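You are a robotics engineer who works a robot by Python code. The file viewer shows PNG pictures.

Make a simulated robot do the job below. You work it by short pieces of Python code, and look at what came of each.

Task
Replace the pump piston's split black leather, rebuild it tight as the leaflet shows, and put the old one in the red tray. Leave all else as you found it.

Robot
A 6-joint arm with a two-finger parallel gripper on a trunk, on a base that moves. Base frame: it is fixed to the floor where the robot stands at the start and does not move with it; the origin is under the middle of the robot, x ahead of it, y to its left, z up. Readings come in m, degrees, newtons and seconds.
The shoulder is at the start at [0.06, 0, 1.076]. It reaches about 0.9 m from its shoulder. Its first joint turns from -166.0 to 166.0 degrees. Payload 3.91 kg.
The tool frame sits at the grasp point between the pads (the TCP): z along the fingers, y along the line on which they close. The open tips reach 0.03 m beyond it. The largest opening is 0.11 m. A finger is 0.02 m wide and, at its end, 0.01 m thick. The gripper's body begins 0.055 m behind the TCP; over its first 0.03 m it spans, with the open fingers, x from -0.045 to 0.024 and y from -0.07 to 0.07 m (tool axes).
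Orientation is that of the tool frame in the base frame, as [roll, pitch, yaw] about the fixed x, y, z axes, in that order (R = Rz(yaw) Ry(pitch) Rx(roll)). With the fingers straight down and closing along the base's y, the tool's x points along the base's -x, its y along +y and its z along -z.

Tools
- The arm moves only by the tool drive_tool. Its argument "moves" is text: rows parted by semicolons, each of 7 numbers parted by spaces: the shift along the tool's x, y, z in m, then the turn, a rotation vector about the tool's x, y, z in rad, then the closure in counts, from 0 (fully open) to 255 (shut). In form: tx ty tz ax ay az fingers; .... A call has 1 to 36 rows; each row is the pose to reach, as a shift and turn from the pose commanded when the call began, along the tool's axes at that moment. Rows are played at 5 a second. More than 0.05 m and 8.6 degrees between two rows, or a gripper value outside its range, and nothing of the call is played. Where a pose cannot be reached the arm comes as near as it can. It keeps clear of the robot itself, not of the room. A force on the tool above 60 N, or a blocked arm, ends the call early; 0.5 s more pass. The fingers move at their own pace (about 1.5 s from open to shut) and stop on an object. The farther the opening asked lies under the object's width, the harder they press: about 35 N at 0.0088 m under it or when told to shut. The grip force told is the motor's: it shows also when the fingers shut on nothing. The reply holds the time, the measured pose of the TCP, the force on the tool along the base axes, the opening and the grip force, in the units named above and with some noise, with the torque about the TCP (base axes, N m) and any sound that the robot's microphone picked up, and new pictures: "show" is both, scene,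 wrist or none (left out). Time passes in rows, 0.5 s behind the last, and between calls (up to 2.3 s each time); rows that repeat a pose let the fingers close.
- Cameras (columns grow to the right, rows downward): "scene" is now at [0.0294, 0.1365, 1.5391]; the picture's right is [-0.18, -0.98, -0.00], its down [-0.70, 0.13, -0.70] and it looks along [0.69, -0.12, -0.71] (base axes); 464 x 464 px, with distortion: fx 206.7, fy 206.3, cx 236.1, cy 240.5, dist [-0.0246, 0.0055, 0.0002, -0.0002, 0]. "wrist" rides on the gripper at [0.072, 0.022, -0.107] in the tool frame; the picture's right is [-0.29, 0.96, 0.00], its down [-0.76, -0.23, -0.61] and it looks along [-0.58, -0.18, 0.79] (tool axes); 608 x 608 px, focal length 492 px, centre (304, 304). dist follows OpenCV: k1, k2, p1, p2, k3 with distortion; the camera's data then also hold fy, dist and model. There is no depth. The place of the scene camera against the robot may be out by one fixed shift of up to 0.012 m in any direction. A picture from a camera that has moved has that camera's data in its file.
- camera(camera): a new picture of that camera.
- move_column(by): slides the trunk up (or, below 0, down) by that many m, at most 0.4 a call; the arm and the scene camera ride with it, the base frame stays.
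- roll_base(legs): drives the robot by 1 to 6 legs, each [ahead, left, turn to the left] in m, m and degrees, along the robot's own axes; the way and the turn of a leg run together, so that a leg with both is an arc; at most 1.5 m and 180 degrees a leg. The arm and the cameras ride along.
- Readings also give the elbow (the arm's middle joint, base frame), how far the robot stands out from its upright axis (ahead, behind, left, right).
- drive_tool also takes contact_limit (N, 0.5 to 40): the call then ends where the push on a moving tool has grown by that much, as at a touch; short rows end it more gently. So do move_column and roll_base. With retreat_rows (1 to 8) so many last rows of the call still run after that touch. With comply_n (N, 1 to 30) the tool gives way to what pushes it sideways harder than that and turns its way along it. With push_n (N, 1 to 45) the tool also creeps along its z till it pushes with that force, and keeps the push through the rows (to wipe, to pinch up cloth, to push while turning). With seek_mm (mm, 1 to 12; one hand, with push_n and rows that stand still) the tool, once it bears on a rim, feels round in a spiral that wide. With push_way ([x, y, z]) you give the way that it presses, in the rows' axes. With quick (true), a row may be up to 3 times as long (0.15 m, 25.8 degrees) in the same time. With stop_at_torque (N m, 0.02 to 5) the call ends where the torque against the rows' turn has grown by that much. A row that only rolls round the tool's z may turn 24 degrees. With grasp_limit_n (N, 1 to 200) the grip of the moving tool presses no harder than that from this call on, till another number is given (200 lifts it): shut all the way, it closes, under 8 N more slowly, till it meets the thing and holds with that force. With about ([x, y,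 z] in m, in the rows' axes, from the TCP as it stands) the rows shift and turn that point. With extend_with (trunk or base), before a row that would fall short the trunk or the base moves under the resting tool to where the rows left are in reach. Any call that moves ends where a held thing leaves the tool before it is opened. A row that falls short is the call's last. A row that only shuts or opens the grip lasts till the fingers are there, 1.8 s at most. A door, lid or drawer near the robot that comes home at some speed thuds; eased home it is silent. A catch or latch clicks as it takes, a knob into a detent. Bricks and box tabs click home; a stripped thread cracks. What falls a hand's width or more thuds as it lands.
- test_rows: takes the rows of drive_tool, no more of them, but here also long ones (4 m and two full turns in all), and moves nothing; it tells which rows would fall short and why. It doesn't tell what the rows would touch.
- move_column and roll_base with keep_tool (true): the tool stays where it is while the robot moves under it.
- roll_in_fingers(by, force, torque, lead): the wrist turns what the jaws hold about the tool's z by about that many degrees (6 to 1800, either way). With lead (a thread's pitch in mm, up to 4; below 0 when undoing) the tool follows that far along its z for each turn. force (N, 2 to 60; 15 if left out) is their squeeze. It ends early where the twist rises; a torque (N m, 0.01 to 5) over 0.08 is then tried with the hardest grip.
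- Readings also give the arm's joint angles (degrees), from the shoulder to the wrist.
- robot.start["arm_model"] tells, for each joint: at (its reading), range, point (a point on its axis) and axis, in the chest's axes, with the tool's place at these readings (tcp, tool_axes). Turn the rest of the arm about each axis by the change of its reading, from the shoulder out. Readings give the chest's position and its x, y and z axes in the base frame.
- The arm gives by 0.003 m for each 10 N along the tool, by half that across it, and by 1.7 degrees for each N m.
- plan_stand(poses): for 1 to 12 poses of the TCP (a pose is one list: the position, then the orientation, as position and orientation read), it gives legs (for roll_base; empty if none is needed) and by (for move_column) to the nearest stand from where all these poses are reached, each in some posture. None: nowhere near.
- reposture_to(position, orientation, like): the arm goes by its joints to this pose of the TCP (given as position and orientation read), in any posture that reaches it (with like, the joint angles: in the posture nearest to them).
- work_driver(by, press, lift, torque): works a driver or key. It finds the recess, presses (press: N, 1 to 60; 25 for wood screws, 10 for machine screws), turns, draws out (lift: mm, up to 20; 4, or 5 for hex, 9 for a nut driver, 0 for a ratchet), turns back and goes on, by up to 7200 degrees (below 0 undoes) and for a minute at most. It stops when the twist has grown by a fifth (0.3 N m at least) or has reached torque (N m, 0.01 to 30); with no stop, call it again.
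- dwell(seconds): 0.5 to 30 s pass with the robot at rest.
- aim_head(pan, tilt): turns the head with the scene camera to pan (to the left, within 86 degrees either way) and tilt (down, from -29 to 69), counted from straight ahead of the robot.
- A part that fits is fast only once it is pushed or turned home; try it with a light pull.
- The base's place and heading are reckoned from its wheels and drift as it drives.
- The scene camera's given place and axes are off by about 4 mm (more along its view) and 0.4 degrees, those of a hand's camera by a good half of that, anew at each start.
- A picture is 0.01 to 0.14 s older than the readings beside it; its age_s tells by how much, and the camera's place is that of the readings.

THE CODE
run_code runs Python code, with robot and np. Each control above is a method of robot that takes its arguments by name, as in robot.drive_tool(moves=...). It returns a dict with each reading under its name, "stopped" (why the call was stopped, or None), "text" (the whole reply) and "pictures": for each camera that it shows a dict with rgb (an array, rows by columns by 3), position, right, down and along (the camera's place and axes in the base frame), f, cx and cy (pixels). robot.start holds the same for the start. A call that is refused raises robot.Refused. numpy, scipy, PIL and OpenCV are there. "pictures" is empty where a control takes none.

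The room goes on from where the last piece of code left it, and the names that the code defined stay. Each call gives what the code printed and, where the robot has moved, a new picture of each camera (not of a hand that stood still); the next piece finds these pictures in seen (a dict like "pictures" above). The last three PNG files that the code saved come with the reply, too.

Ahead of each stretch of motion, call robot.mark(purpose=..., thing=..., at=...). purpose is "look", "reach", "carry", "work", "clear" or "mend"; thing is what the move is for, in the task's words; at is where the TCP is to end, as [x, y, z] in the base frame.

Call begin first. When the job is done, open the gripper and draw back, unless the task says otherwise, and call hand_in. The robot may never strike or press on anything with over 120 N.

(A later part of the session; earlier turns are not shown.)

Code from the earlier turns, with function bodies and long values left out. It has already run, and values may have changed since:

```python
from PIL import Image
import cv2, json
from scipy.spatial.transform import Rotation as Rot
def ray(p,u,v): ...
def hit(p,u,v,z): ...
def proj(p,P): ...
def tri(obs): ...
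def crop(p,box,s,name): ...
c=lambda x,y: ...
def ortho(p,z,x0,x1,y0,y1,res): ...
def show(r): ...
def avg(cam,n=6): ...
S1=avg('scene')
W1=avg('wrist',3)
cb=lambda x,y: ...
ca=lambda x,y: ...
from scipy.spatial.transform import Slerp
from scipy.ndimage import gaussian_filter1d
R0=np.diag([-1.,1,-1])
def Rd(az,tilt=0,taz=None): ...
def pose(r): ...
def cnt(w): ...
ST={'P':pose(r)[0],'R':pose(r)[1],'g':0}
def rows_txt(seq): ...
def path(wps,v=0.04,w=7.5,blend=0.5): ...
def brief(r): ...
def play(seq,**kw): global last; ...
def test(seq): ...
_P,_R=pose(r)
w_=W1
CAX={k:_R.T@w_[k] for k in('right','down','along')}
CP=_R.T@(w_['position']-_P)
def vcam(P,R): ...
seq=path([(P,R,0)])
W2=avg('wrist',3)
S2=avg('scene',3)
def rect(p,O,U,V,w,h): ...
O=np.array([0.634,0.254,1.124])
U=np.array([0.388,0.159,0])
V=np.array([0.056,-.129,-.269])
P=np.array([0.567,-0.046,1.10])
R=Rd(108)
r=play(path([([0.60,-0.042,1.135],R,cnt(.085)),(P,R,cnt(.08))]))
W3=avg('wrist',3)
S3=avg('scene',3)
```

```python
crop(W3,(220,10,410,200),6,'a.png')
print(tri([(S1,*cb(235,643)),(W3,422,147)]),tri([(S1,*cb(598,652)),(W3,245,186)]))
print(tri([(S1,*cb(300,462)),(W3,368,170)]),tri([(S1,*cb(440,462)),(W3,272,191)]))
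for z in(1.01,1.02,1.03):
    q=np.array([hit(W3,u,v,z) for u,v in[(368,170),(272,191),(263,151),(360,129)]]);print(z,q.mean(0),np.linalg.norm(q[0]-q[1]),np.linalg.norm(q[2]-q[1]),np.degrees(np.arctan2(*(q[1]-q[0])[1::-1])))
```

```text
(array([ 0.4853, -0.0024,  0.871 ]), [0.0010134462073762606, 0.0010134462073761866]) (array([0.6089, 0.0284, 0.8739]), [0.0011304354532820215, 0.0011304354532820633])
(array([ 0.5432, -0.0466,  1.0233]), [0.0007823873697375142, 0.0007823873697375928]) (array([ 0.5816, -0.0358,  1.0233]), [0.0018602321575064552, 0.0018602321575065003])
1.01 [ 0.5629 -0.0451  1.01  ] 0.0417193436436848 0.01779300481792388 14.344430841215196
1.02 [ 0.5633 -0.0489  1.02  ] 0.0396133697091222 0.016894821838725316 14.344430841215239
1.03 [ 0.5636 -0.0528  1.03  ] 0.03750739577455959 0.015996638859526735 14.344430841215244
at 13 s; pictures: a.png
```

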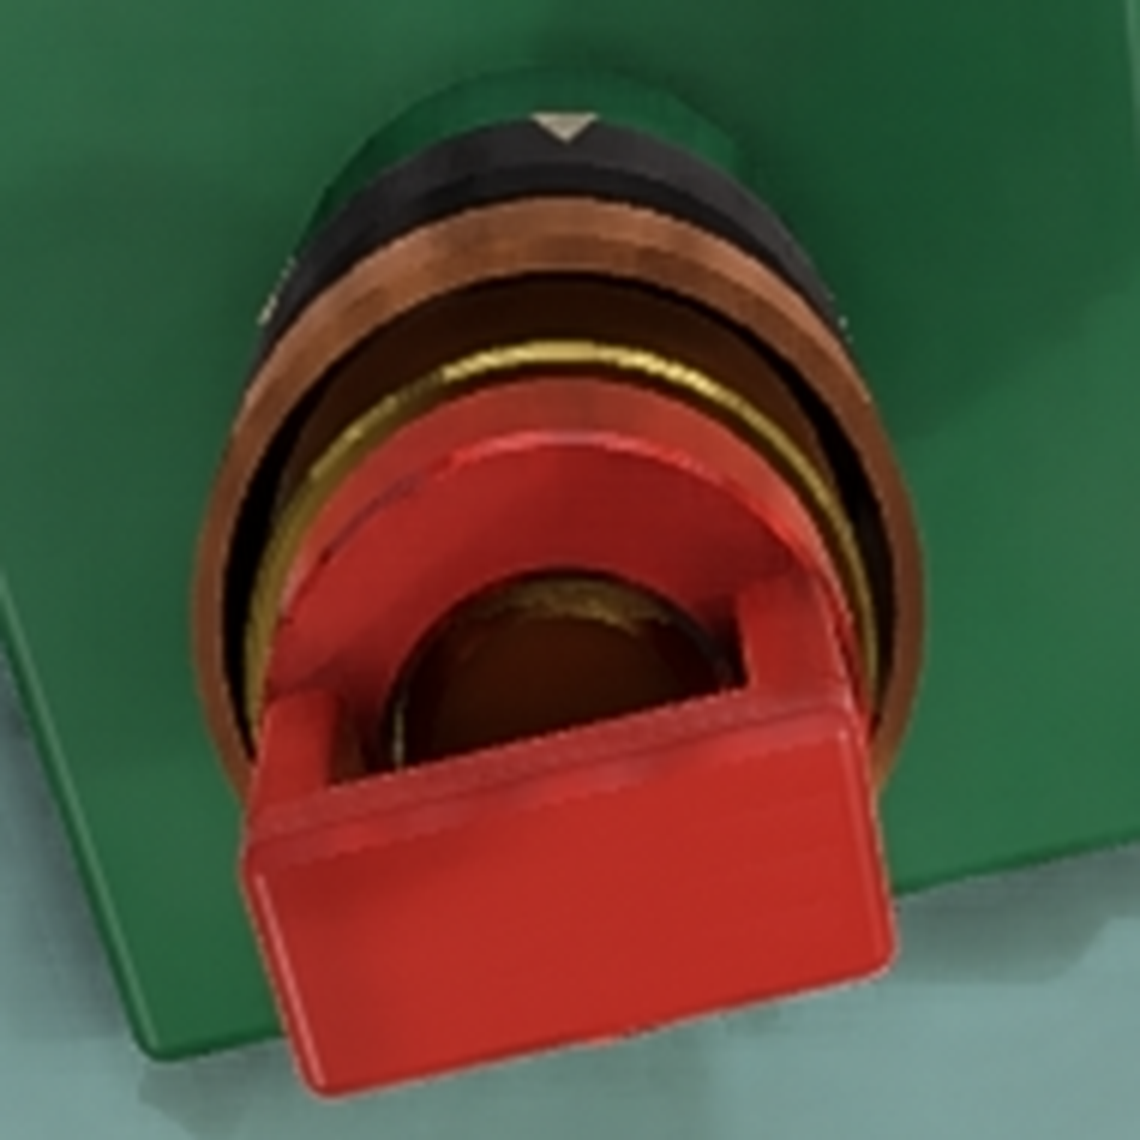

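```python
P=np.array([0.5633,-0.048,1.045]);R=Rd(14.3)
robot.mark(purpose='reach',thing='red cage of the pump piston',at=P.tolist())
r=play(path([(P,R,cnt(.07))],w=8))
def wpic(n=3):
    rs=[robot.camera(camera='wrist') for _ in range(n)]; ps=[x['pictures']['wrist'] for x in rs]
    q=dict(ps[-1]); q['rgb']=np.mean([x['rgb'].astype(float) for x in ps],0).round().astype(np.uint8)
    for k in('position','right','down','along'): q[k]=np.mean([x[k] for x in ps],0)
    return q,rs
W4,rs=wpic(); print(rs[0]['text']); print([x['pictures']['wrist']['position'] for x in rs],[x['pictures']['wrist']['along'] for x in rs])
crop(W4,(190,30,440,280),5,'a.png')
```

```text
{'stopped': None, 'time_s': 16.4, 'position': [0.5636, -0.0482, 1.0461], 'orientation': [-179.7, 0.0, -165.7], 'ft_force': [-0.4, -0.3, 0.8], 'wrist_torque': [0.01, 0.02, 0.02], 'width': 0.071, 'gripper_force': 0.0, 'joint angles': [-14.8, 33.7, 0.0, 76.4, 0.2, 70.1, 117.7], "joints allow a turn about the tool's z of": [50.0, -290.0]}
taken
[array([ 0.4888, -0.0458,  1.1524]), array([ 0.4888, -0.0458,  1.1524]), array([ 0.4888, -0.0458,  1.1524])] [array([ 0.6071, -0.0307, -0.7941]), array([ 0.6071, -0.0307, -0.7941]), array([ 0.6071, -0.0307, -0.7941])]
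at 16 s; pictures: scene, wrist, a.png
```

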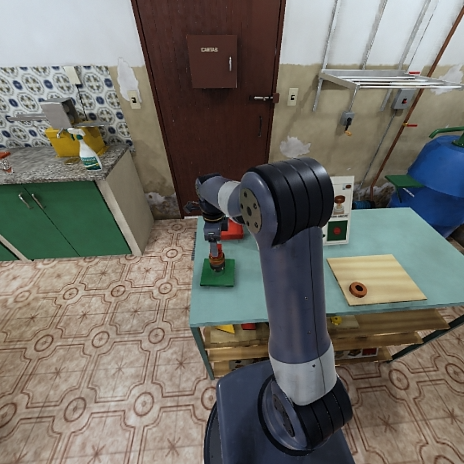

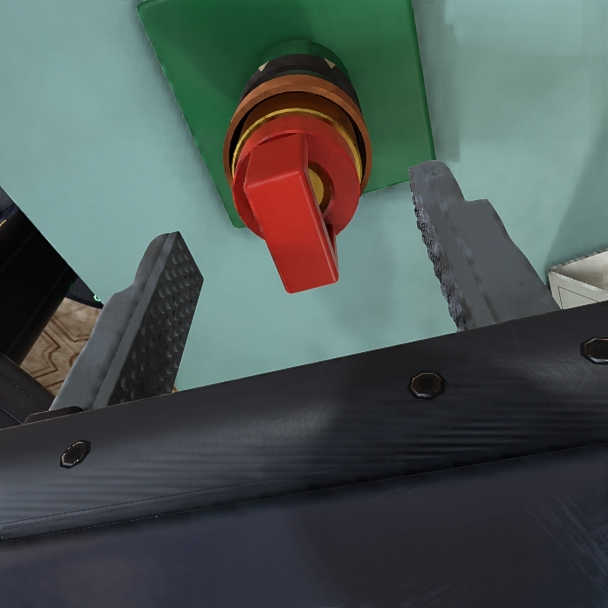

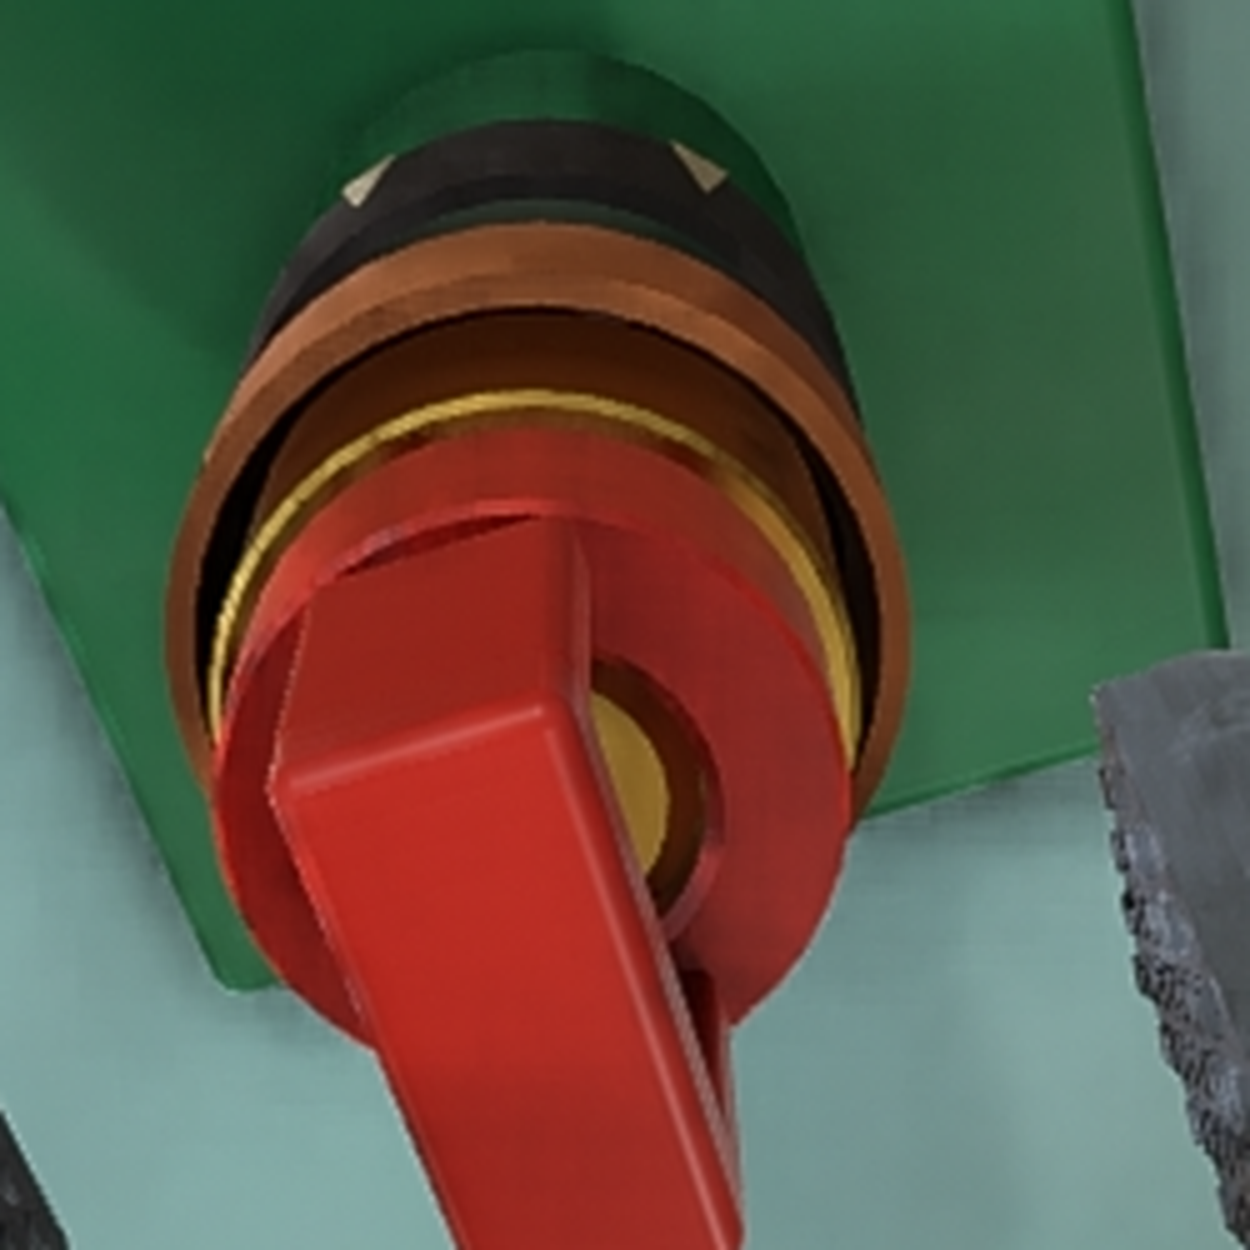

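```python
from scipy.optimize import least_squares
from scipy.ndimage import map_coordinates
def pts(l,ox,oy,s): return np.array([(ox+x/s-.5,oy+y/s-.5) for x,y in l])
def hits(p,uv,z):
    uv=np.array(uv,float); d=np.outer((uv[:,0]-p['cx']+.5)/p['f'],p['right'])+np.outer((uv[:,1]-p['cy']+.5)/p['f'],p['down'])+p['along']
    return p['position']+d*((z-p['position'][2])/d[:,2])[:,None]
def wproj(p,P): return proj(p,P)-.5
def circ(c,z,r,a): a=np.radians(a); return np.stack([c[0]+r*np.cos(a),c[1]+r*np.sin(a),np.full(len(a),z)],1)
def edge_pts(p,c,z,r,angs,win=2.0,thr=4):
    angs=np.array(angs,float); uv=wproj(p,circ(c,z,r,angs)); t=wproj(p,circ(c,z,r,angs+.5))-uv
    n=np.stack([t[:,1],-t[:,0]],1); n/=np.linalg.norm(n,axis=1)[:,None]
    im=cv2.GaussianBlur(p['rgb'].astype(np.float32),(0,0),.6); s=np.arange(-win,win+.01,.1); out=[]
    for a,b in zip(uv,n):
        f=lambda o:np.stack([map_coordinates(im[...,k],[a[1]+(s+o)*b[1],a[0]+(s+o)*b[0]],order=1) for k in range(3)],1)
        g=np.linalg.norm(f(.6)-f(-.6),axis=1); i=g.argmax()
        if 0<i<len(s)-1 and g[i]>thr:
            w=np.clip(g-.7*g[i],0,None); out.append(a+b*(w@s/w.sum()))
    return np.array(out)
def fitc(obs,x0,fix={}):
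    names=['x','y','z','r']; free=[i for i in range(4) if names[i] not in fix]
    def full(v):
        x=np.array(x0,float); x[free]=v
        for k,val in fix.items(): x[names.index(k)]=val
        return x
    def res(v):
        x=full(v); return np.concatenate([np.linalg.norm(hits(p,uv,x[2])[:,:2]-x[:2],axis=1)-x[3] for p,uv in obs])*1000
    s=least_squares(res,np.array(x0,float)[free],loss='soft_l1',f_scale=.2,x_scale=.001); return full(s.x),round(float(np.median(np.abs(s.fun))),3)
a4=pts([(196,620),(215,515),(280,413),(400,333),(530,308),(650,325),(780,410),(850,520),(879,650),(865,770)],190,30,5)
a3=pts([(222,610),(240,490),(320,365),(440,290),(560,270),(680,295),(800,380),(870,490),(894,610),(880,720)],220,10,6)
x,e=fitc([(W4,a4),(W3,a3)],[.563,-.048,.97,.026]);print(x,e)
def near(p,c): return np.degrees(np.arctan2(p['position'][1]-c[1],p['position'][0]-c[0]))
for _ in range(2):
    x,e=fitc([(p,edge_pts(p,x,x[2],x[3],near(p,x)+np.arange(-110,111,4))) for p in(W3,W4)],x);print('leather inner rim',x,e)
fx={'x':x[0],'y':x[1]}
o=fitc([(W4,pts([(166,630),(172,700),(912,650),(900,750)],190,30,5)),(W3,pts([(191,610),(200,700),(927,600),(915,710)],220,10,6))],x,{**fx,'z':x[2]});print('outer',o)
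for n,l in[('leather bottom',[(540,222),(400,252),(680,250)]),('black bottom',[(550,120),(440,138),(660,138)]),('black top',[(550,172)])]: print(n,fitc([(W4,pts(l,190,30,5))],x,{**fx,'r':o[0][3]}))
print('cage base top',fitc([(W4,pts([(214,800),(235,910),(300,1000),(360,1043),(850,810),(825,915),(760,1000),(530,499)],190,30,5))],x,fx))
print('brass top',fitc([(W4,pts([(208,700),(222,600),(290,490),(400,415),(530,390),(680,425),(800,535),(862,720)],190,30,5))],x,fx))
for a,b in[((368,170),(300,168)),((272,191),(340,281)),((261,152),(289,294)),((361,127),(244,186))]: print(tri([(W3,*a),(W4,*b)]))
print(tri([(W3,245,186),(W4,438,173)]))
```

```text
[ 0.5626 -0.0518  0.9665  0.0266] 0.733
leather inner rim [ 0.5626 -0.052   0.9648  0.0267] 0.176
leather inner rim [ 0.5625 -0.0522  0.9641  0.0268] 0.207
outer (array([ 0.5625, -0.0522,  0.9641,  0.0297]), 0.294)
leather bottom (array([ 0.5625, -0.0522,  0.9516,  0.0297]), 0.039)
black bottom (array([ 0.5625, -0.0522,  0.913 ,  0.0297]), 0.119)
black top (array([ 0.5625, -0.0522,  0.9343,  0.0297]), 0.0)
cage base top (array([ 0.5625, -0.0522,  0.9926,  0.0222]), 0.318)
brass top (array([ 0.5625, -0.0522,  0.9771,  0.0246]), 0.258)
(array([ 0.5417, -0.0485,  1.0237]), [0.001594538617464439, 0.0015945386174643693])
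(array([ 0.5798, -0.0381,  1.0228]), [0.0009737598519699665, 0.0009737598519700512])
(array([ 0.5836, -0.0546,  1.024 ]), [0.0011409919818174813, 0.0011409919818174093])
(array([ 0.5461, -0.0647,  1.0235]), [0.0012918065981863483, 0.0012918065981862854])
(array([0.6081, 0.0275, 0.8732]), [0.0002848079925357166, 0.00028480799253577843])
at 16 s; pictures: none, as the robot has not moved
```

```python
P_,R_=pose(robot.start); w_=robot.start['pictures']['wrist']; print(R_.T@(w_['position']-P_),[R_.T@w_[k] for k in('right','down','along')])
P_,R_=pose(last); w_=W4; print(R_.T@(w_['position']-P_),[R_.T@w_[k] for k in('right','down','along')])
CP=np.array([0.072,0.022,-0.107])
al=np.array([-0.5812,-0.1767,0.7943]); ri=np.array([-0.2905,0.9569,0]); al/=np.linalg.norm(al); ri-=al*(al@ri); ri/=np.linalg.norm(ri)
CAX={'right':ri,'down':np.cross(al,ri),'along':al}; print(CAX)
T=vcam(np.zeros(3),np.eye(3))
for w,l in[(.11,[(122,247),(151,291),(477,150),(483,210)]),(.08,[(166,235),(191,283),(425,164)]),(.071,[(179,231),(203,279),(409,167)])]: print(w,hits(T,l,.03))
a=Image.fromarray(W4['rgb']).crop((130,210,230,310)).resize((700,700),Image.LANCZOS); b=Image.fromarray(W4['rgb']).crop((385,145,485,245)).resize((700,700),Image.LANCZOS)
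Image.fromarray(np.hstack([a,b])).save('a.png')
```

```text
[ 0.0705  0.0202 -0.1064] [array([-0.292 ,  0.9565,  0.0005]), array([-0.7598, -0.2316, -0.6074]), array([-0.5809, -0.1777,  0.7943])]
[ 0.0719  0.0202 -0.1064] [array([-0.2906,  0.9569, -0.001 ]), array([-0.7605, -0.2315, -0.6067]), array([-0.5807, -0.1755,  0.795 ])]
{'right': array([-0.2906,  0.9568,  0.0002]), 'down': array([-0.7601, -0.2307, -0.6075]), 'along': array([-0.5812, -0.1767,  0.7943])}
0.11 [[ 0.0107 -0.0578  0.03  ]
 [-0.0078 -0.0571  0.03  ]
 [ 0.0098  0.0544  0.03  ]
 [-0.0097  0.0545  0.03  ]]
0.08 [[ 0.0105 -0.0422  0.03  ]
 [-0.0088 -0.0425  0.03  ]
 [ 0.01    0.0397  0.03  ]]
0.071 [[ 0.0107 -0.0376  0.03  ]
 [-0.0084 -0.0379  0.03  ]
 [ 0.0104  0.0352  0.03  ]]
at 16 s; pictures: a.png
```

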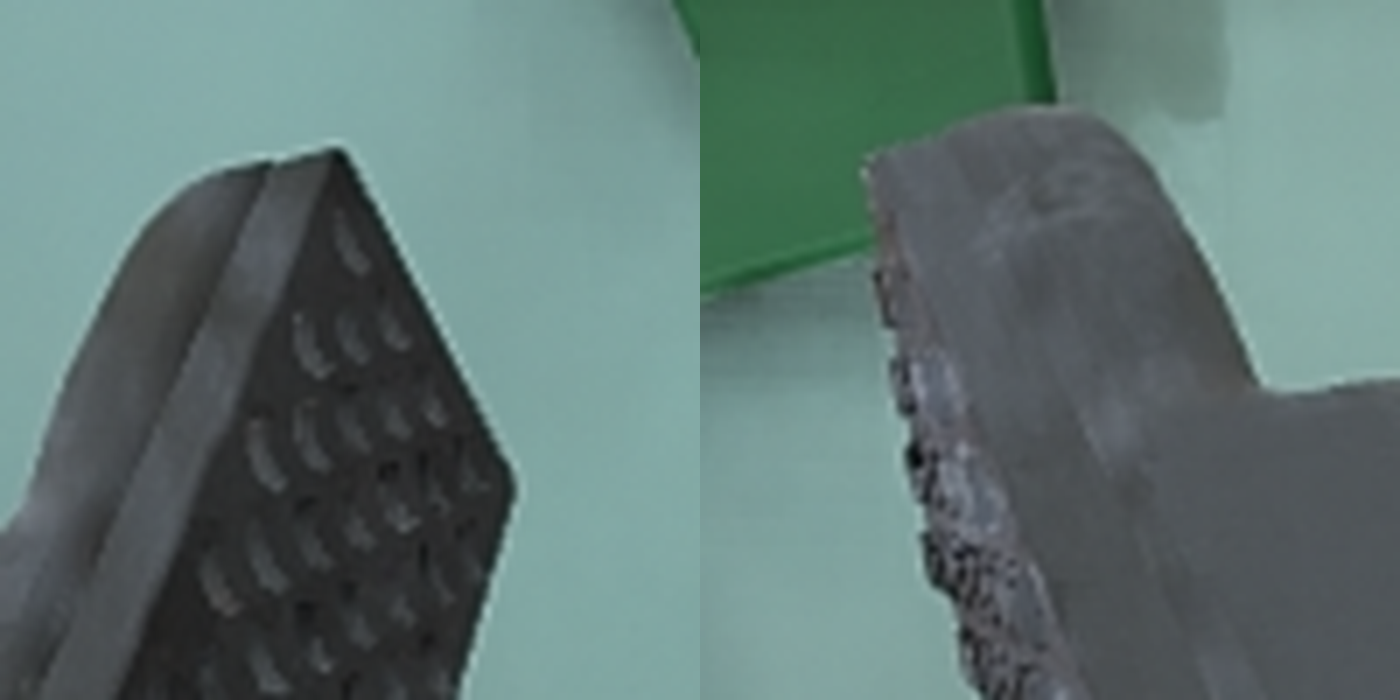

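```python
def tool_from_cam(p):
    A=np.stack([p[k] for k in('right','down','along')],1); B=np.stack([CAX[k] for k in('right','down','along')],1)
    R=Rot.from_matrix(A@B.T).as_matrix(); return p['position']-R@CP,R
for w_,P,R in[(robot.start['pictures']['wrist'],*pose(robot.start)),(W1,np.array([1.0487,-0.0323,1.0672]),Rot.from_euler('xyz',[-179.9,0,-62.7],degrees=True).as_matrix()),(W2,np.array([0.89,0.0,1.2]),Rd(112,34)),(W3,np.array([0.567,-0.046,1.10]),Rd(108)),(W4,np.array([0.5633,-0.048,1.045]),Rd(14.3)),(seen['wrist'],np.array([0.5633,-0.048,1.045]),Rd(14.3))]:
    a,b=tool_from_cam(w_); print((a-P)*1000,Rot.from_matrix(b@R.T).as_rotvec(degrees=True))
for s in(S1,S2,S3,seen['scene']): print(s['position'],s['along'])
```

```text
[ 1.4957 -1.9025 -0.6024] [-0.0156  0.0066 -0.0789]
[ 0.5183 -1.1587 -0.7066] [-0.0528  0.0984  0.0701]
[-0.9325 -1.4883 -0.4787] [-0.2542 -0.2492  0.0809]
[ 0.9566 -0.5154  1.1166] [0.009  0.1655 0.2348]
[ 0.7363 -1.7435  0.4377] [-0.2212 -0.0177  0.0031]
[ 0.7363 -1.7435  0.4377] [-0.2212 -0.0177  0.0031]
[ 0.7799 -0.4958  1.539 ] [-0.2084  0.6728 -0.7098]
[ 0.78   -0.4956  1.539 ] [-0.208   0.6729 -0.7099]
[ 0.7789 -0.495   1.5389] [-0.2075  0.6726 -0.7103]
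[ 0.7788 -0.495   1.5389] [-0.2075  0.6726 -0.7103]
at 16 s; pictures: none, as the robot has not moved
```

```python
DC=np.array([-0.0008,0.0013,0])
def cw(p,dc=None):
    q=dict(p); P,R=tool_from_cam(p); q['position']=p['position']+R@(DC if dc is None else dc); q['P']=P; q['R']=R; return q
w3,w4=cw(W3),cw(W4)
E=[edge_pts(p,x,x[2],x[3],near(p,x)+np.arange(-100,101,4),win=3) for p in(W3,W4)]
x1,e=fitc([(w3,a3),(w4,a4)],x);print(x1,e)
for _ in range(2):
    x1,e=fitc([(p,edge_pts(p,x1,x1[2],x1[3],near(p,x1)+np.arange(-110,111,4))) for p in(w3,w4)],x1);print('leather inner rim',x1,e)
q=[tri([(w3,*a),(w4,*b)]) for a,b in[((368,170),(300,168)),((272,191),(340,281)),((261,152),(289,294)),((361,127),(244,186))]]
print(q,np.mean([a[0] for a in q],0))
fx={'x':x1[0],'y':x1[1]}
o=fitc([(w4,pts([(166,630),(172,700),(912,650),(900,750)],190,30,5)),(w3,pts([(191,610),(200,700),(927,600),(915,710)],220,10,6))],x,{**fx,'z':x1[2]});print('outer',o)
for n,l in[('leather bottom',[(540,222),(400,252),(680,250)]),('black bottom',[(550,120),(440,138),(660,138)]),('black top',[(550,172)])]: print(n,fitc([(w4,pts(l,190,30,5))],x,{**fx,'r':o[0][3]}))
print('cage base top',fitc([(w4,pts([(214,800),(235,910),(300,1000),(360,1043),(850,810),(825,915),(760,1000),(530,499)],190,30,5))],x,fx))
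print('brass top',fitc([(w4,pts([(208,700),(222,600),(290,490),(400,415),(530,390),(680,425),(800,535),(862,720)],190,30,5))],x,fx))
print(w4['P'],w3['P'])
```

```text
[ 0.5618 -0.0507  0.9689  0.0265] 0.289
leather inner rim [ 0.5617 -0.0506  0.9684  0.0264] 0.201
leather inner rim [ 0.5617 -0.0506  0.968   0.0264] 0.18
[(array([ 0.541 , -0.0478,  1.0249]), [0.0005865106902265488, 0.0005865106902264283]), (array([ 0.5787, -0.0374,  1.024 ]), [6.740219022019581e-05, 6.740219022017352e-05]), (array([ 0.5825, -0.0537,  1.0251]), [0.0001964421485654511, 0.00019644214856538483]), (array([ 0.5454, -0.0638,  1.0246]), [0.00026109568064991233, 0.000261095680649958])] [ 0.5619 -0.0507  1.0246]
outer (array([ 0.5617, -0.0506,  0.968 ,  0.029 ]), 0.139)
leather bottom (array([ 0.5617, -0.0506,  0.9548,  0.029 ]), 0.031)
black bottom (array([ 0.5617, -0.0506,  0.9168,  0.029 ]), 0.121)
black top (array([ 0.5617, -0.0506,  0.9378,  0.029 ]), 0.0)
cage base top (array([ 0.5617, -0.0506,  0.9955,  0.0218]), 0.271)
brass top (array([ 0.5617, -0.0506,  0.9802,  0.0241]), 0.238)
[ 0.564  -0.0497  1.0454] [ 0.568  -0.0465  1.1011]
at 16 s; pictures: none, as the robot has not moved
```

```python
ST['P']=ST['P']+np.array([0.0008,-0.0012,0.0004])
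AX=np.array([0.5618,-0.0506])
def at(z,c=None): c=AX if c is None else c; return np.array([c[0],c[1],z])
def hold(seq,n,g=None): P,R,g0=seq[-1]; return seq+[(P,R,g0 if g is None else g)]*n
robot.mark(purpose='reach',thing='red cage of the pump piston',at=at(1.0145).tolist())
seq=path([(at(1.0145),Rd(-30),cnt(.058))],v=.015,w=8)
seq=hold(hold(seq,1),3,255)
r=play(seq)
W5=cw(wpic(2)[0]); print(W5['P'])
```

```text
{'stopped': None, 'time_s': 19.4, 'position': [0.5622, -0.0495, 1.0144], 'orientation': [179.9, 0.0, 149.9], 'ft_force': [2.5, 2.5, -0.2], 'mean force': [0.96, 1.37, 0.17], 'wrist_torque': [0.02, 0.05, 0.05], 'width': 0.0436, 'gripper_force': 35.0, 'joint angles': [-15.2, 35.9, 0.0, 78.9, -0.1, 65.2, 162.7], "joints allow a turn about the tool's z of": [10.0, -330.0]}
[ 0.562  -0.0502  1.0146]
at 19 s; pictures: scene, wrist
```

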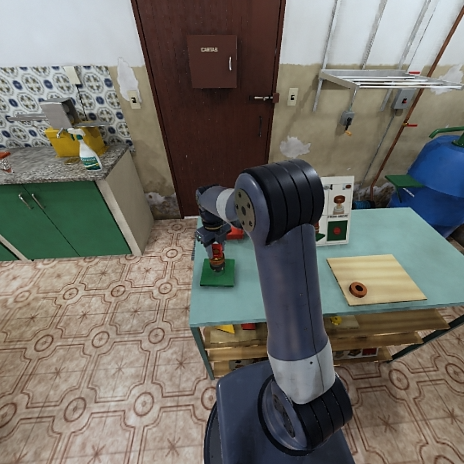

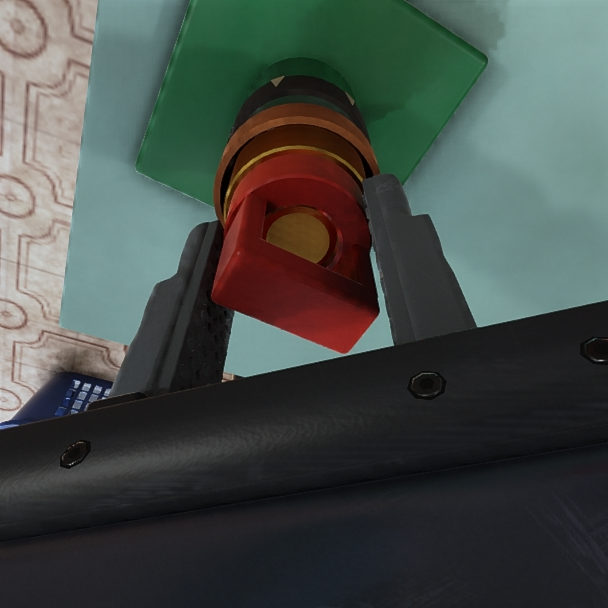

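```python
def turn(a0,a1,z0,z1,g=255,step=22,c=None):
    n=max(2,int(np.ceil(abs(a1-a0)/step+1))); w=np.ones(n); w[0]=w[-1]=.5; f=np.cumsum(w)/w.sum()
    return [(at(z0+(z1-z0)*t,c),Rd(a0+(a1-a0)*t),g) for t in f]
robot.mark(purpose='work',thing='red cage of the pump piston',at=at(1.0149).tolist())
r=play(turn(-30,15,1.0145,1.0149,step=10),stop_at_torque=2.0)
print(r['text'])
W6=cw(wpic(2)[0]); print(W6['P'])
print(hits(W5,[(488,62),(135,168)],.873))
```

```text
{'stopped': None, 'time_s': 21.0, 'position': [0.5621, -0.0495, 1.0146], 'orientation': [179.9, 0.2, -164.9], 'ft_force': [2.3, 1.6, 0.2], 'wrist_torque': [-0.22, -0.09, -0.07], 'width': 0.0436, 'gripper_force': 34.6, 'joint angles': [-15.2, 35.9, 0.0, 78.9, -0.2, 65.2, 117.6], "joints allow a turn about the tool's z of": [50.0, -290.0]}
time_s: 21.0
position: [0.5621, -0.0495, 1.0146]
orientation: [179.9, 0.2, -164.9]
ft_force: [2.3, 1.6, 0.2]
wrist_torque: [-0.22, -0.09, -0.07]
width: 0.0436
gripper_force: 34.6
joint angles: [-15.2, 35.9, 0.0, 78.9, -0.2, 65.2, 117.6]
elbow: [0.7603, -0.2611, 1.3892]
joints allow a turn about the tool's z of: [50.0, -290.0]
trunk travel left (down, up): [-0.516, 0.074]
robot x, y, heading: [0.9176, -0.4567, 117.3]
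stands out: [0.586, 0.296, 0.296, 0.296]
chest position: [0.9137, -0.4576, 1.0754]
chest axes: [[-0.4597, 0.8881, -0.0009], [-0.8881, -0.4597, -0.0005], [-0.0009, 0.0006, 1.0]]
head pan, tilt: [-10.2, 45.2]
[ 0.5627 -0.0498  1.0139]
[[ 0.6085  0.0279  0.873 ]
 [ 0.516  -0.1278  0.873 ]]
at 21 s; pictures: scene, wrist
```

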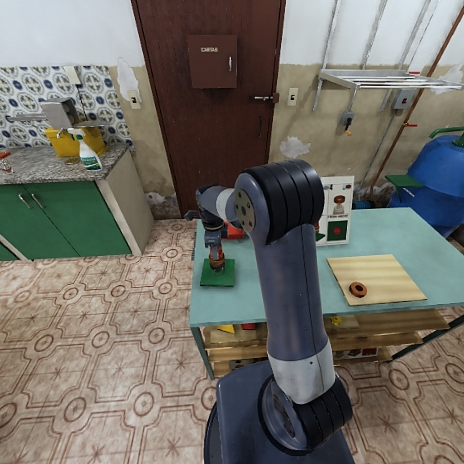

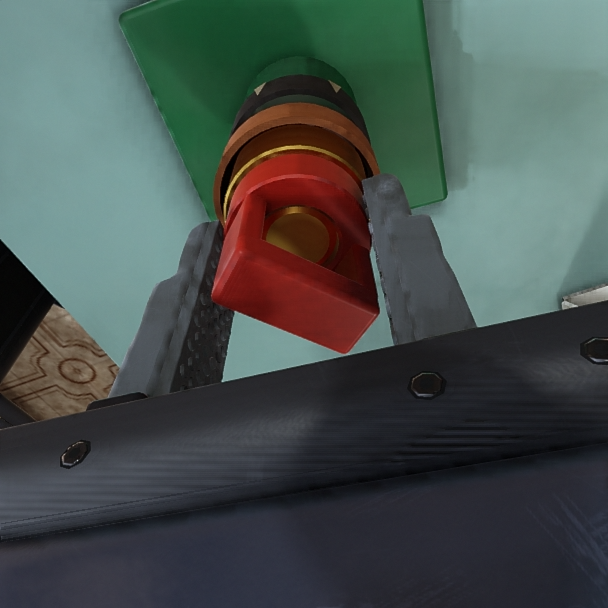

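```python
print(hits(W6,[(446,201),(119,18)],.873))
AX=AX+[.0003,.0003]
robot.mark(purpose='work',thing='red cage of the pump piston',at=at(1.0173).tolist())
r=play(turn(15,298,1.0149,1.0173),stop_at_torque=1.5)
W7,rs=wpic(2); W7=cw(W7); print(W7['P'])
a=[Image.fromarray(w['rgb']).crop((200,60,400,360)).resize((700,1050),Image.LANCZOS) for w in(W5,W7)]
Image.fromarray(np.hstack(a)).save('a.png')
```

```text
[[ 0.6097  0.0288  0.873 ]
 [ 0.5173 -0.1274  0.873 ]]
{'stopped': None, 'time_s': 24.1, 'position': [0.5611, -0.0491, 1.0155], 'orientation': [179.9, 0.0, 118.3], 'ft_force': [-0.4, 3.0, -3.6], 'wrist_torque': [0.03, 0.1, -0.05], 'width': 0.0436, 'gripper_force': 34.5, 'joint angles': [-15.1, 35.7, 0.0, 78.7, -0.1, 65.6, -165.8], "joints allow a turn about the tool's z of": [330.0, 0.0]}
[ 0.5612 -0.0499  1.0158]
at 24 s; pictures: scene, wrist, a.png
```

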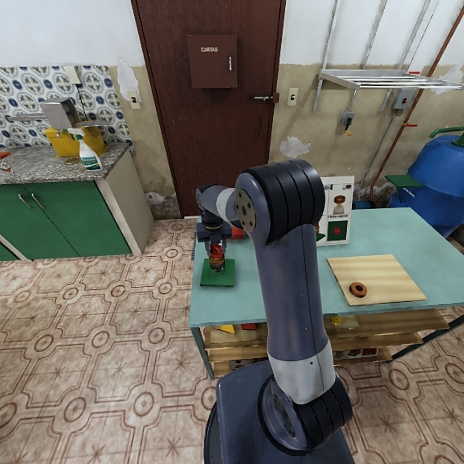

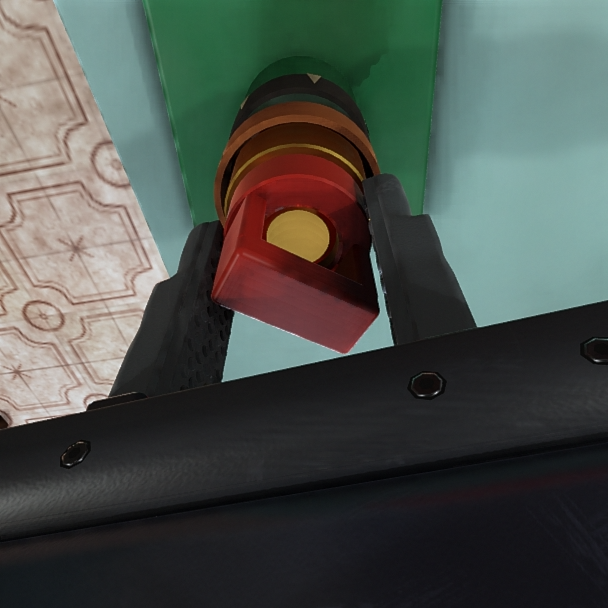

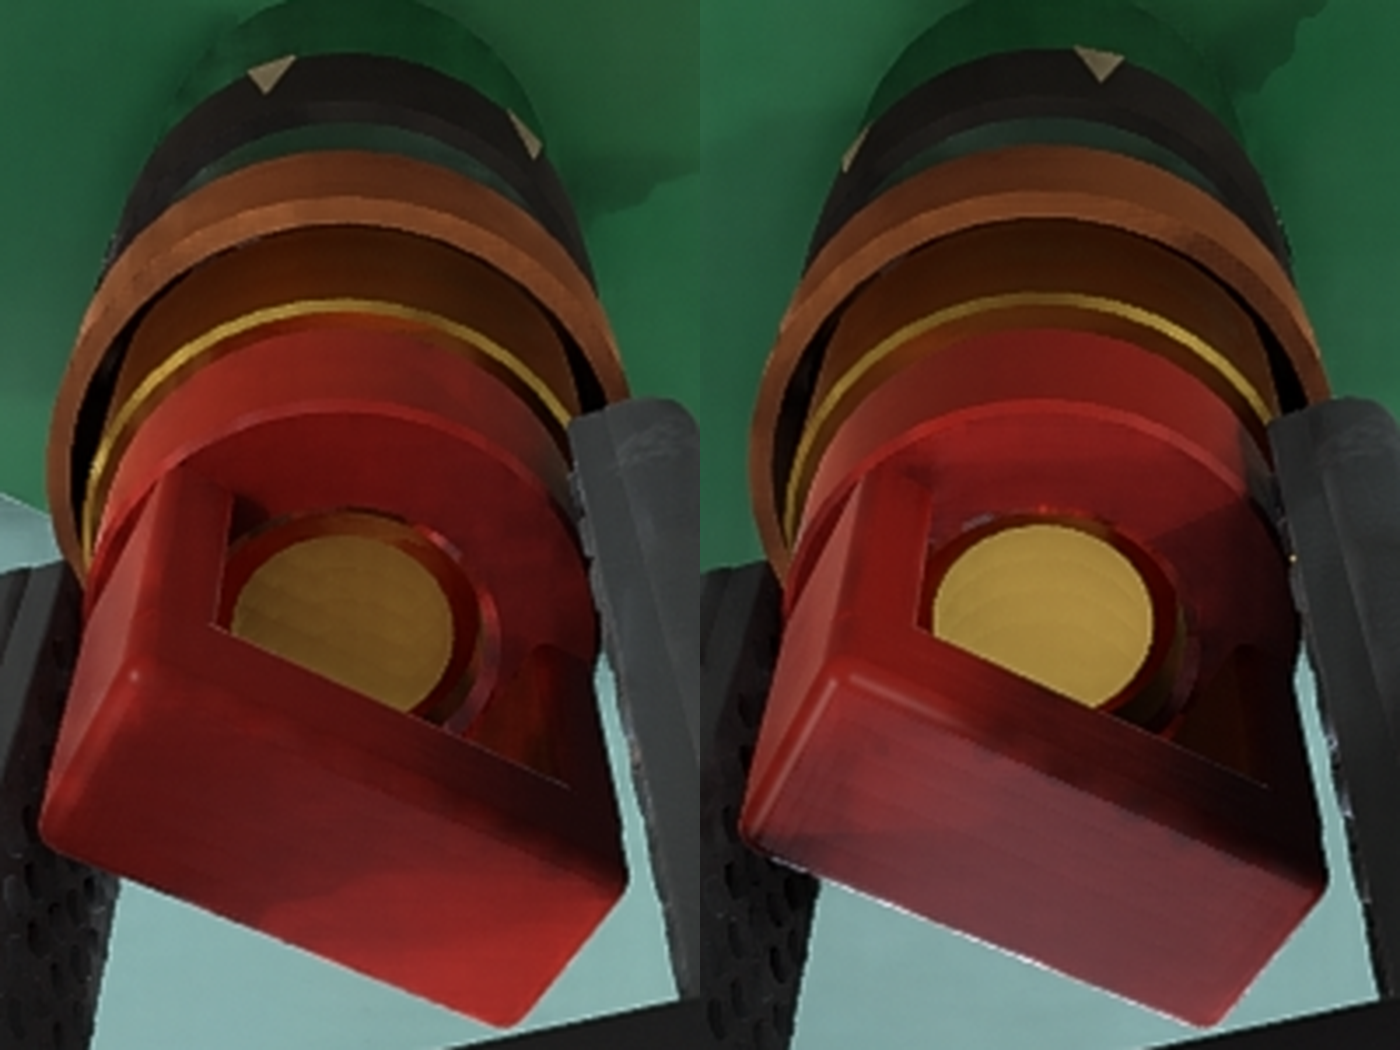

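```python
xs,e=fitc([(W7,pts([(934,620),(960,555),(1040,524),(1120,552),(1153,620),(1135,680)],0,60,3.5))],[*AX,.993,.0095],{'x':W7['P'][0],'y':W7['P'][1]}); print('stem top',xs,e)
AX=np.array([0.5620,-0.0501])
DZ=0.002*328/360; k=1; WS=[]
def undo_stroke(k):
    z=1.0145+DZ*k; go=cnt(.054)
    robot.mark(purpose='work',thing='red cage of the pump piston',at=at(z+DZ).tolist())
    seq=[(ST['P'],ST['R'],go)]+turn(298,-30,z,z,go,step=23.6); seq=hold(seq,1,255)
    t=turn(-30,298,z,z+DZ,step=23.6); t[-2]=(t[-2][0]+[0,0,.0004],)+t[-2][1:]; t[-1]=(t[-1][0]+[0,0,.0008],)+t[-1][1:]
    seq+=t+[(at(z+DZ+.002),Rd(298),255)]
    r=play(seq,show='wrist'); WS.append(cw(r['pictures']['wrist'])); print(k,WS[-1]['P'],ST['P']); return r
r=undo_stroke(1)
```

```text
stem top [ 0.5612 -0.0499  0.9923  0.0096] 0.105
{'stopped': None, 'time_s': 32.1, 'position': [0.5616, -0.0493, 1.0178], 'orientation': [180.0, 0.4, 118.5], 'ft_force': [2.6, -0.1, -3.9], 'wrist_torque': [-0.01, 0.05, -0.01], 'width': 0.0434, 'gripper_force': 34.7, 'joint angles': [-15.1, 35.7, 0.0, 78.4, 0.1, 66.1, -166.1], "joints allow a turn about the tool's z of": [330.0, 0.0]}
1 [ 0.5623 -0.0508  1.018 ] [ 0.562  -0.0501  1.0201]
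at 32 s; pictures: scene, wrist
```

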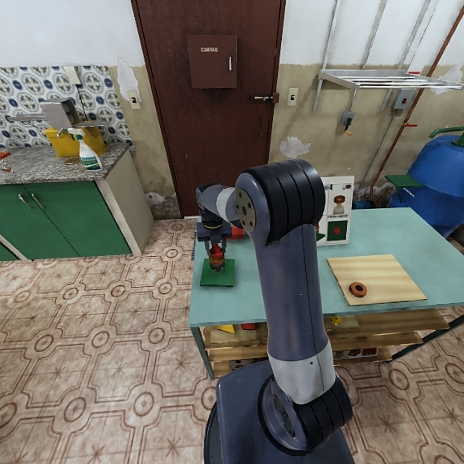

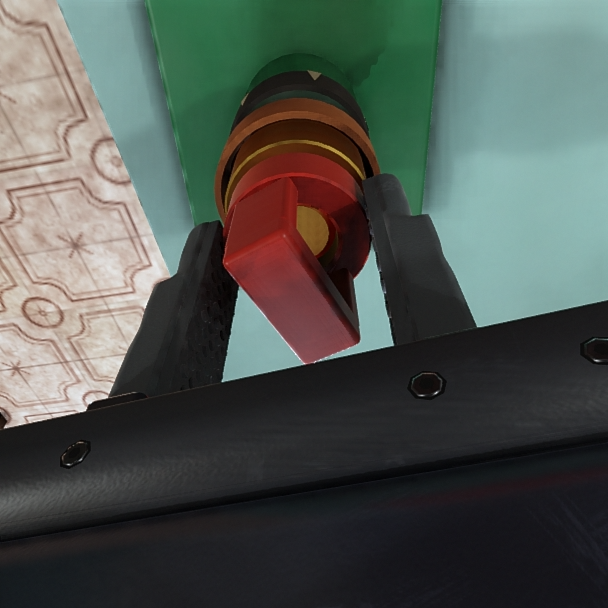

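```python
r=undo_stroke(2)
```

```text
Traceback (most recent call last):
  File "code20", line 1, in <module>
    r=undo_stroke(2)
  File "code19", line 11, in undo_stroke
    r=play(seq,show='wrist'); WS.append(cw(r['pictures']['wrist'])); print(k,WS[-1]['P'],ST['P']); return r
  File "code7", line 39, in play
    r=robot.drive_tool(moves=rows_txt(seq),**kw); last=r
Refused: row 2 steps farther than a row can; nothing moved
at 32 s; pictures: scene, wrist
```

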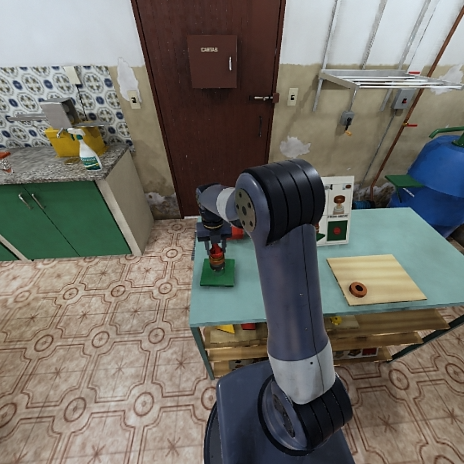

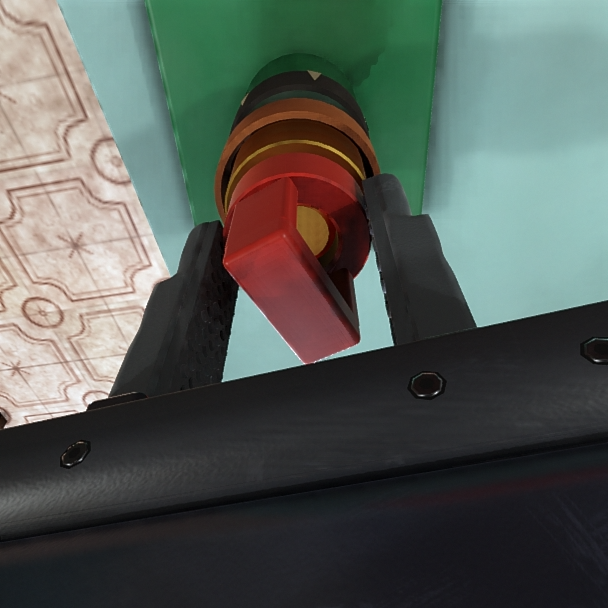

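```python
def undo_stroke(k,a0=-30):
    z=1.0145+DZ*k; go=cnt(.054); dz=0.002*(298-a0)/360
    robot.mark(purpose='work',thing='red cage of the pump piston',at=at(z+dz).tolist())
    seq=[(ST['P'],ST['R'],go)]+turn(298,a0,ST['P'][2],z,go,step=23.6); seq=hold(seq,1,255)
    t=turn(a0,298,z,z+dz,step=23.6); t[-2]=(t[-2][0]+[0,0,.0004],)+t[-2][1:]; t[-1]=(t[-1][0]+[0,0,.0008],)+t[-1][1:]
    seq+=t+[(at(z+dz+.002),Rd(298),255)]
    r=play(seq,show='wrist'); WS.append(cw(r['pictures']['wrist'])); print(k,WS[-1]['P'],ST['P']); return r
r=undo_stroke(2)
```

```text
{'stopped': None, 'time_s': 40.2, 'position': [0.5618, -0.0493, 1.0192], 'orientation': [-179.8, 0.1, 118.2], 'ft_force': [1.9, 1.9, -4.9], 'wrist_torque': [0.05, 0.07, -0.04], 'width': 0.0434, 'gripper_force': 35.3, 'joint angles': [-15.1, 35.4, 0.0, 78.5, 0.1, 66.1, -165.9], "joints allow a turn about the tool's z of": [330.0, 0.0]}
2 [ 0.5617 -0.0518  1.0202] [ 0.562  -0.0501  1.022 ]
at 40 s; pictures: scene, wrist
```

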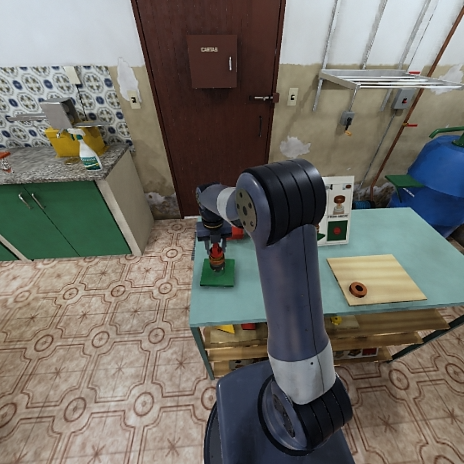

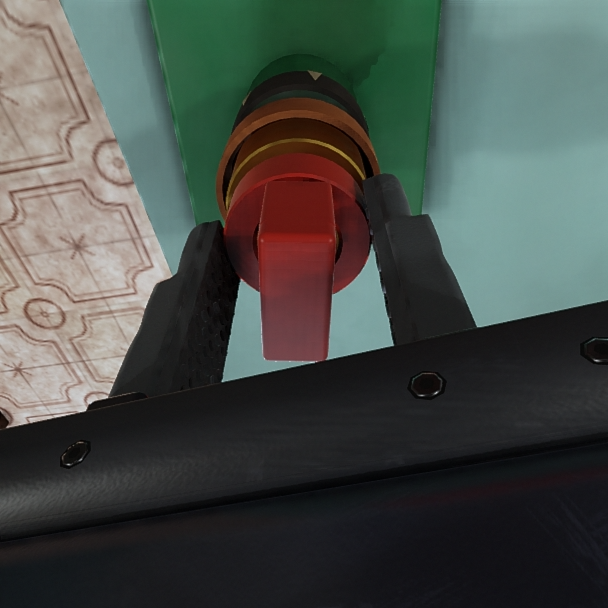

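```python
r=undo_stroke(3)
```

```text
{'stopped': None, 'time_s': 48.4, 'position': [0.5619, -0.0497, 1.0221], 'orientation': [-179.8, 0.1, 118.3], 'ft_force': [3.4, 0.0, -4.9], 'wrist_torque': [0.04, 0.05, -0.02], 'width': 0.0432, 'gripper_force': 35.2, 'joint angles': [-15.1, 35.3, 0.0, 78.4, 0.1, 66.3, -165.9], "joints allow a turn about the tool's z of": [330.0, 0.0]}
3 [ 0.5623 -0.0515  1.022 ] [ 0.562  -0.0501  1.0238]
at 48 s; pictures: scene, wrist
```

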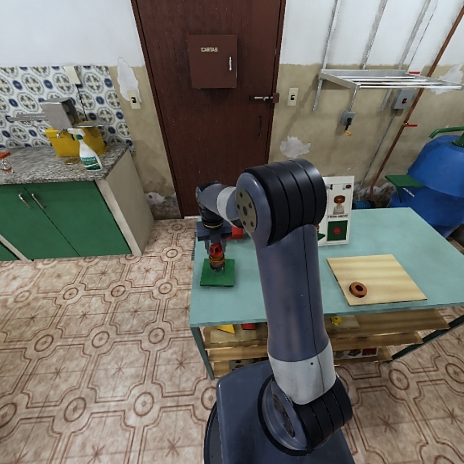

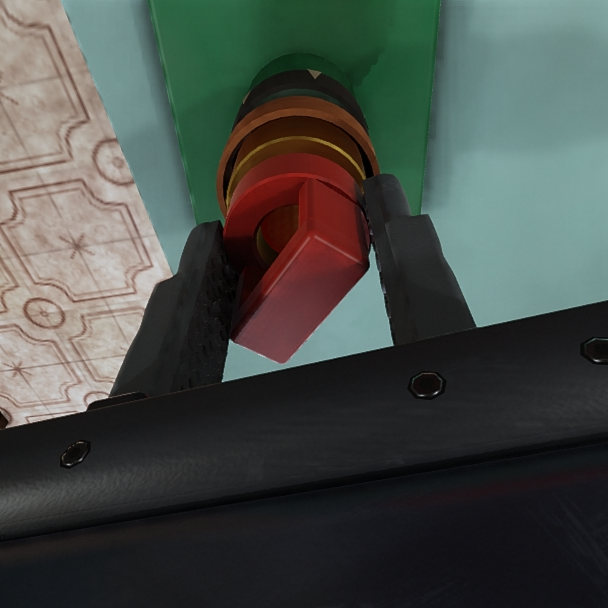

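```python
r=undo_stroke(4)
```

```text
{'stopped': None, 'time_s': 56.9, 'position': [0.5606, -0.0495, 1.0256], 'orientation': [-179.7, 0.1, 118.2], 'ft_force': [-0.7, -0.2, -2.2], 'wrist_torque': [0.01, -0.01, 0.0], 'width': 0.0432, 'gripper_force': 34.9, 'joint angles': [-15.1, 35.0, 0.0, 78.2, 0.2, 66.8, -165.9], "joints allow a turn about the tool's z of": [330.0, 0.0]}
4 [ 0.5607 -0.0506  1.0247] [ 0.562  -0.0501  1.0256]
at 57 s; pictures: scene, wrist
```

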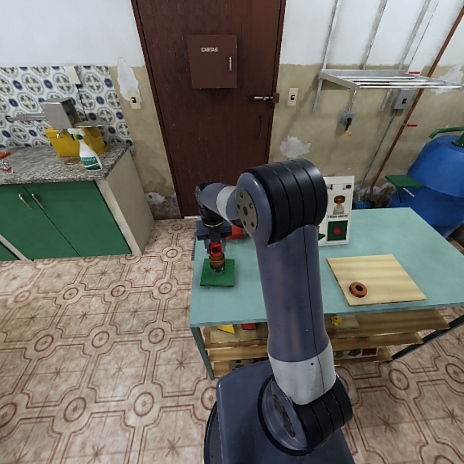

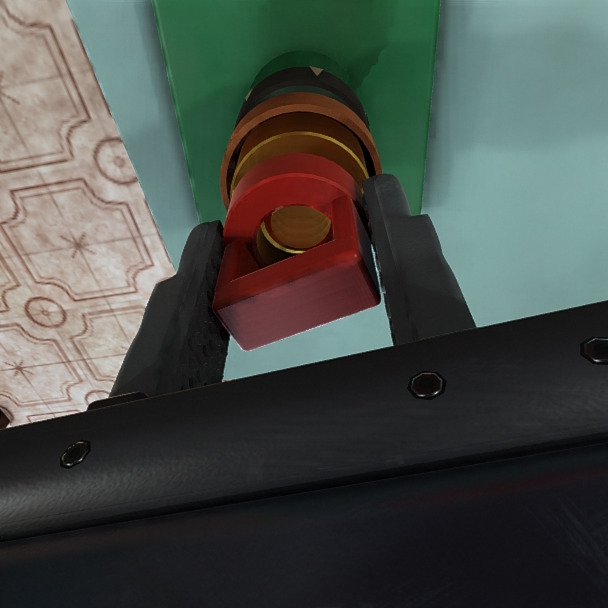

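```python
es=np.array([0.931,0.365]); et=np.array([-0.365,0.931]); C0=np.array([0.549,-0.266])
def st(s,t): return C0+s*es+t*et
SP={'cage':st(.46,.16),'brass':st(.385,.16),'upper':st(.31,.16),'spacer':st(.232,.16)}; print(SP)
robot.mark(purpose='carry',thing='red cage of the pump piston',at=at(0.889,SP['cage']).tolist())
r=play([(at(z),Rd(298),255) for z in(1.029,1.033,1.037,1.041)],contact_limit=6)
```

```text
{'cage': array([0.9189, 0.0509]), 'brass': array([0.849 , 0.0235]), 'upper': array([ 0.7792, -0.0039]), 'spacer': array([ 0.7066, -0.0324])}
{'stopped': None, 'time_s': 58.2, 'position': [0.5604, -0.0495, 1.0407], 'orientation': [-179.8, 0.1, 118.1], 'ft_force': [0.1, -1.1, -2.4], 'wrist_torque': [-0.03, 0.02, 0.01], 'width': 0.0432, 'gripper_force': 35.2, 'joint angles': [-15.1, 33.9, 0.0, 76.9, 0.3, 69.2, -165.7], "joints allow a turn about the tool's z of": [330.0, 0.0]}
at 58 s; pictures: scene, wrist
```

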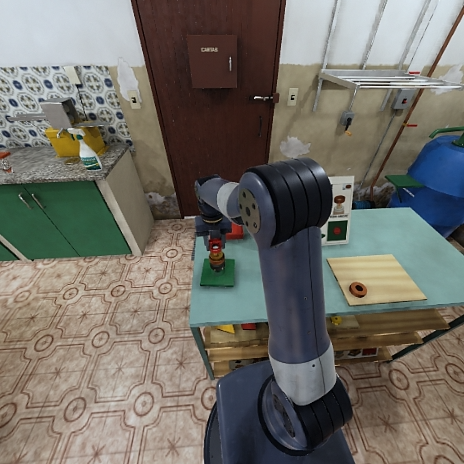

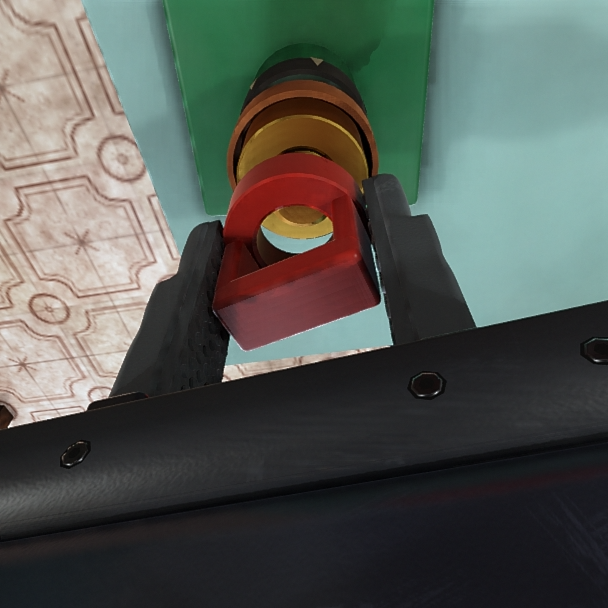

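```python
AZ=201.4
c_=SP['cage']; u=(c_-AX)/np.linalg.norm(c_-AX)
seq=path([(at(1.045,AX+u*.08),Rd(275),255),(at(.945,c_-u*.01),Rd(AZ),255),(at(.903,c_),Rd(AZ),255,.025)],w=8.2); test(seq)
r=play(seq)
def down(z,c,az,g=255,step=.004,lim=3,**kw):
    z0=ST['P'][2]; n=int(np.ceil(abs(z0-z)/step))
    return play([(at(z0+(z-z0)*(i+1)/n,c),Rd(az),g) for i in range(n)],contact_limit=lim,**kw)
r=down(.880,c_,AZ); print(r['text'])
```

```text
every row is in reach
{'stopped': None, 'time_s': 62.1, 'position': [0.9189, 0.05, 0.9023], 'orientation': [179.7, 0.1, 21.9], 'ft_force': [0.4, 0.4, -2.3], 'wrist_torque': [-0.02, 0.01, 0.01], 'width': 0.0432, 'gripper_force': 34.9, 'joint angles': [31.3, 44.0, 0.0, 88.7, 0.1, 47.7, -115.8], "joints allow a turn about the tool's z of": [280.0, -50.0]}
(resynced)
{'stopped': "stopped in row 4: the force on the tool changed by as much as was asked; the commanded pose now lies on the row's line, as far along as the tool got", 'time_s': 63.4, 'position': [0.9183, 0.0511, 0.8946], 'orientation': [179.8, 0.1, 21.9], 'ft_force': [0.0, 0.5, -1.5], 'wrist_torque': [0.03, 0.0, -0.04], 'width': 0.0432, 'gripper_force': 34.5, 'joint angles': [31.2, 44.9, 0.0, 88.8, 0.1, 46.5, -115.7], "joints allow a turn about the tool's z of": [280.0, -50.0], 'stopped in row 4': "the force on the tool changed by as much as was asked; the commanded pose now lies on the row's line, as far along as the tool got"}
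time_s: 63.4
position: [0.9183, 0.0511, 0.8946]
orientation: [179.8, 0.1, 21.9]
ft_force: [0.0, 0.5, -1.5]
wrist_torque: [0.03, 0.0, -0.04]
width: 0.0432
gripper_force: 34.5
joint angles: [31.2, 44.9, 0.0, 88.8, 0.1, 46.5, -115.7]
elbow: [0.9035, -0.1721, 1.3501]
joints allow a turn about the tool's z of: [280.0, -50.0]
trunk travel left (down, up): [-0.516, 0.074]
robot x, y, heading: [0.9176, -0.4566, 117.3]
stands out: [0.511, 0.296, 0.296, 0.334]
chest position: [0.9149, -0.4573, 1.0759]
chest axes: [[-0.4597, 0.8881, -0.0008], [-0.8881, -0.4597, 0.0002], [-0.0002, 0.0008, 1.0]]
head pan, tilt: [-10.2, 45.2]
stopped in row 4: the force on the tool changed by as much as was asked; the commanded pose now lies on the row's line, as far along as the tool got
at 63 s; pictures: scene, wrist
```

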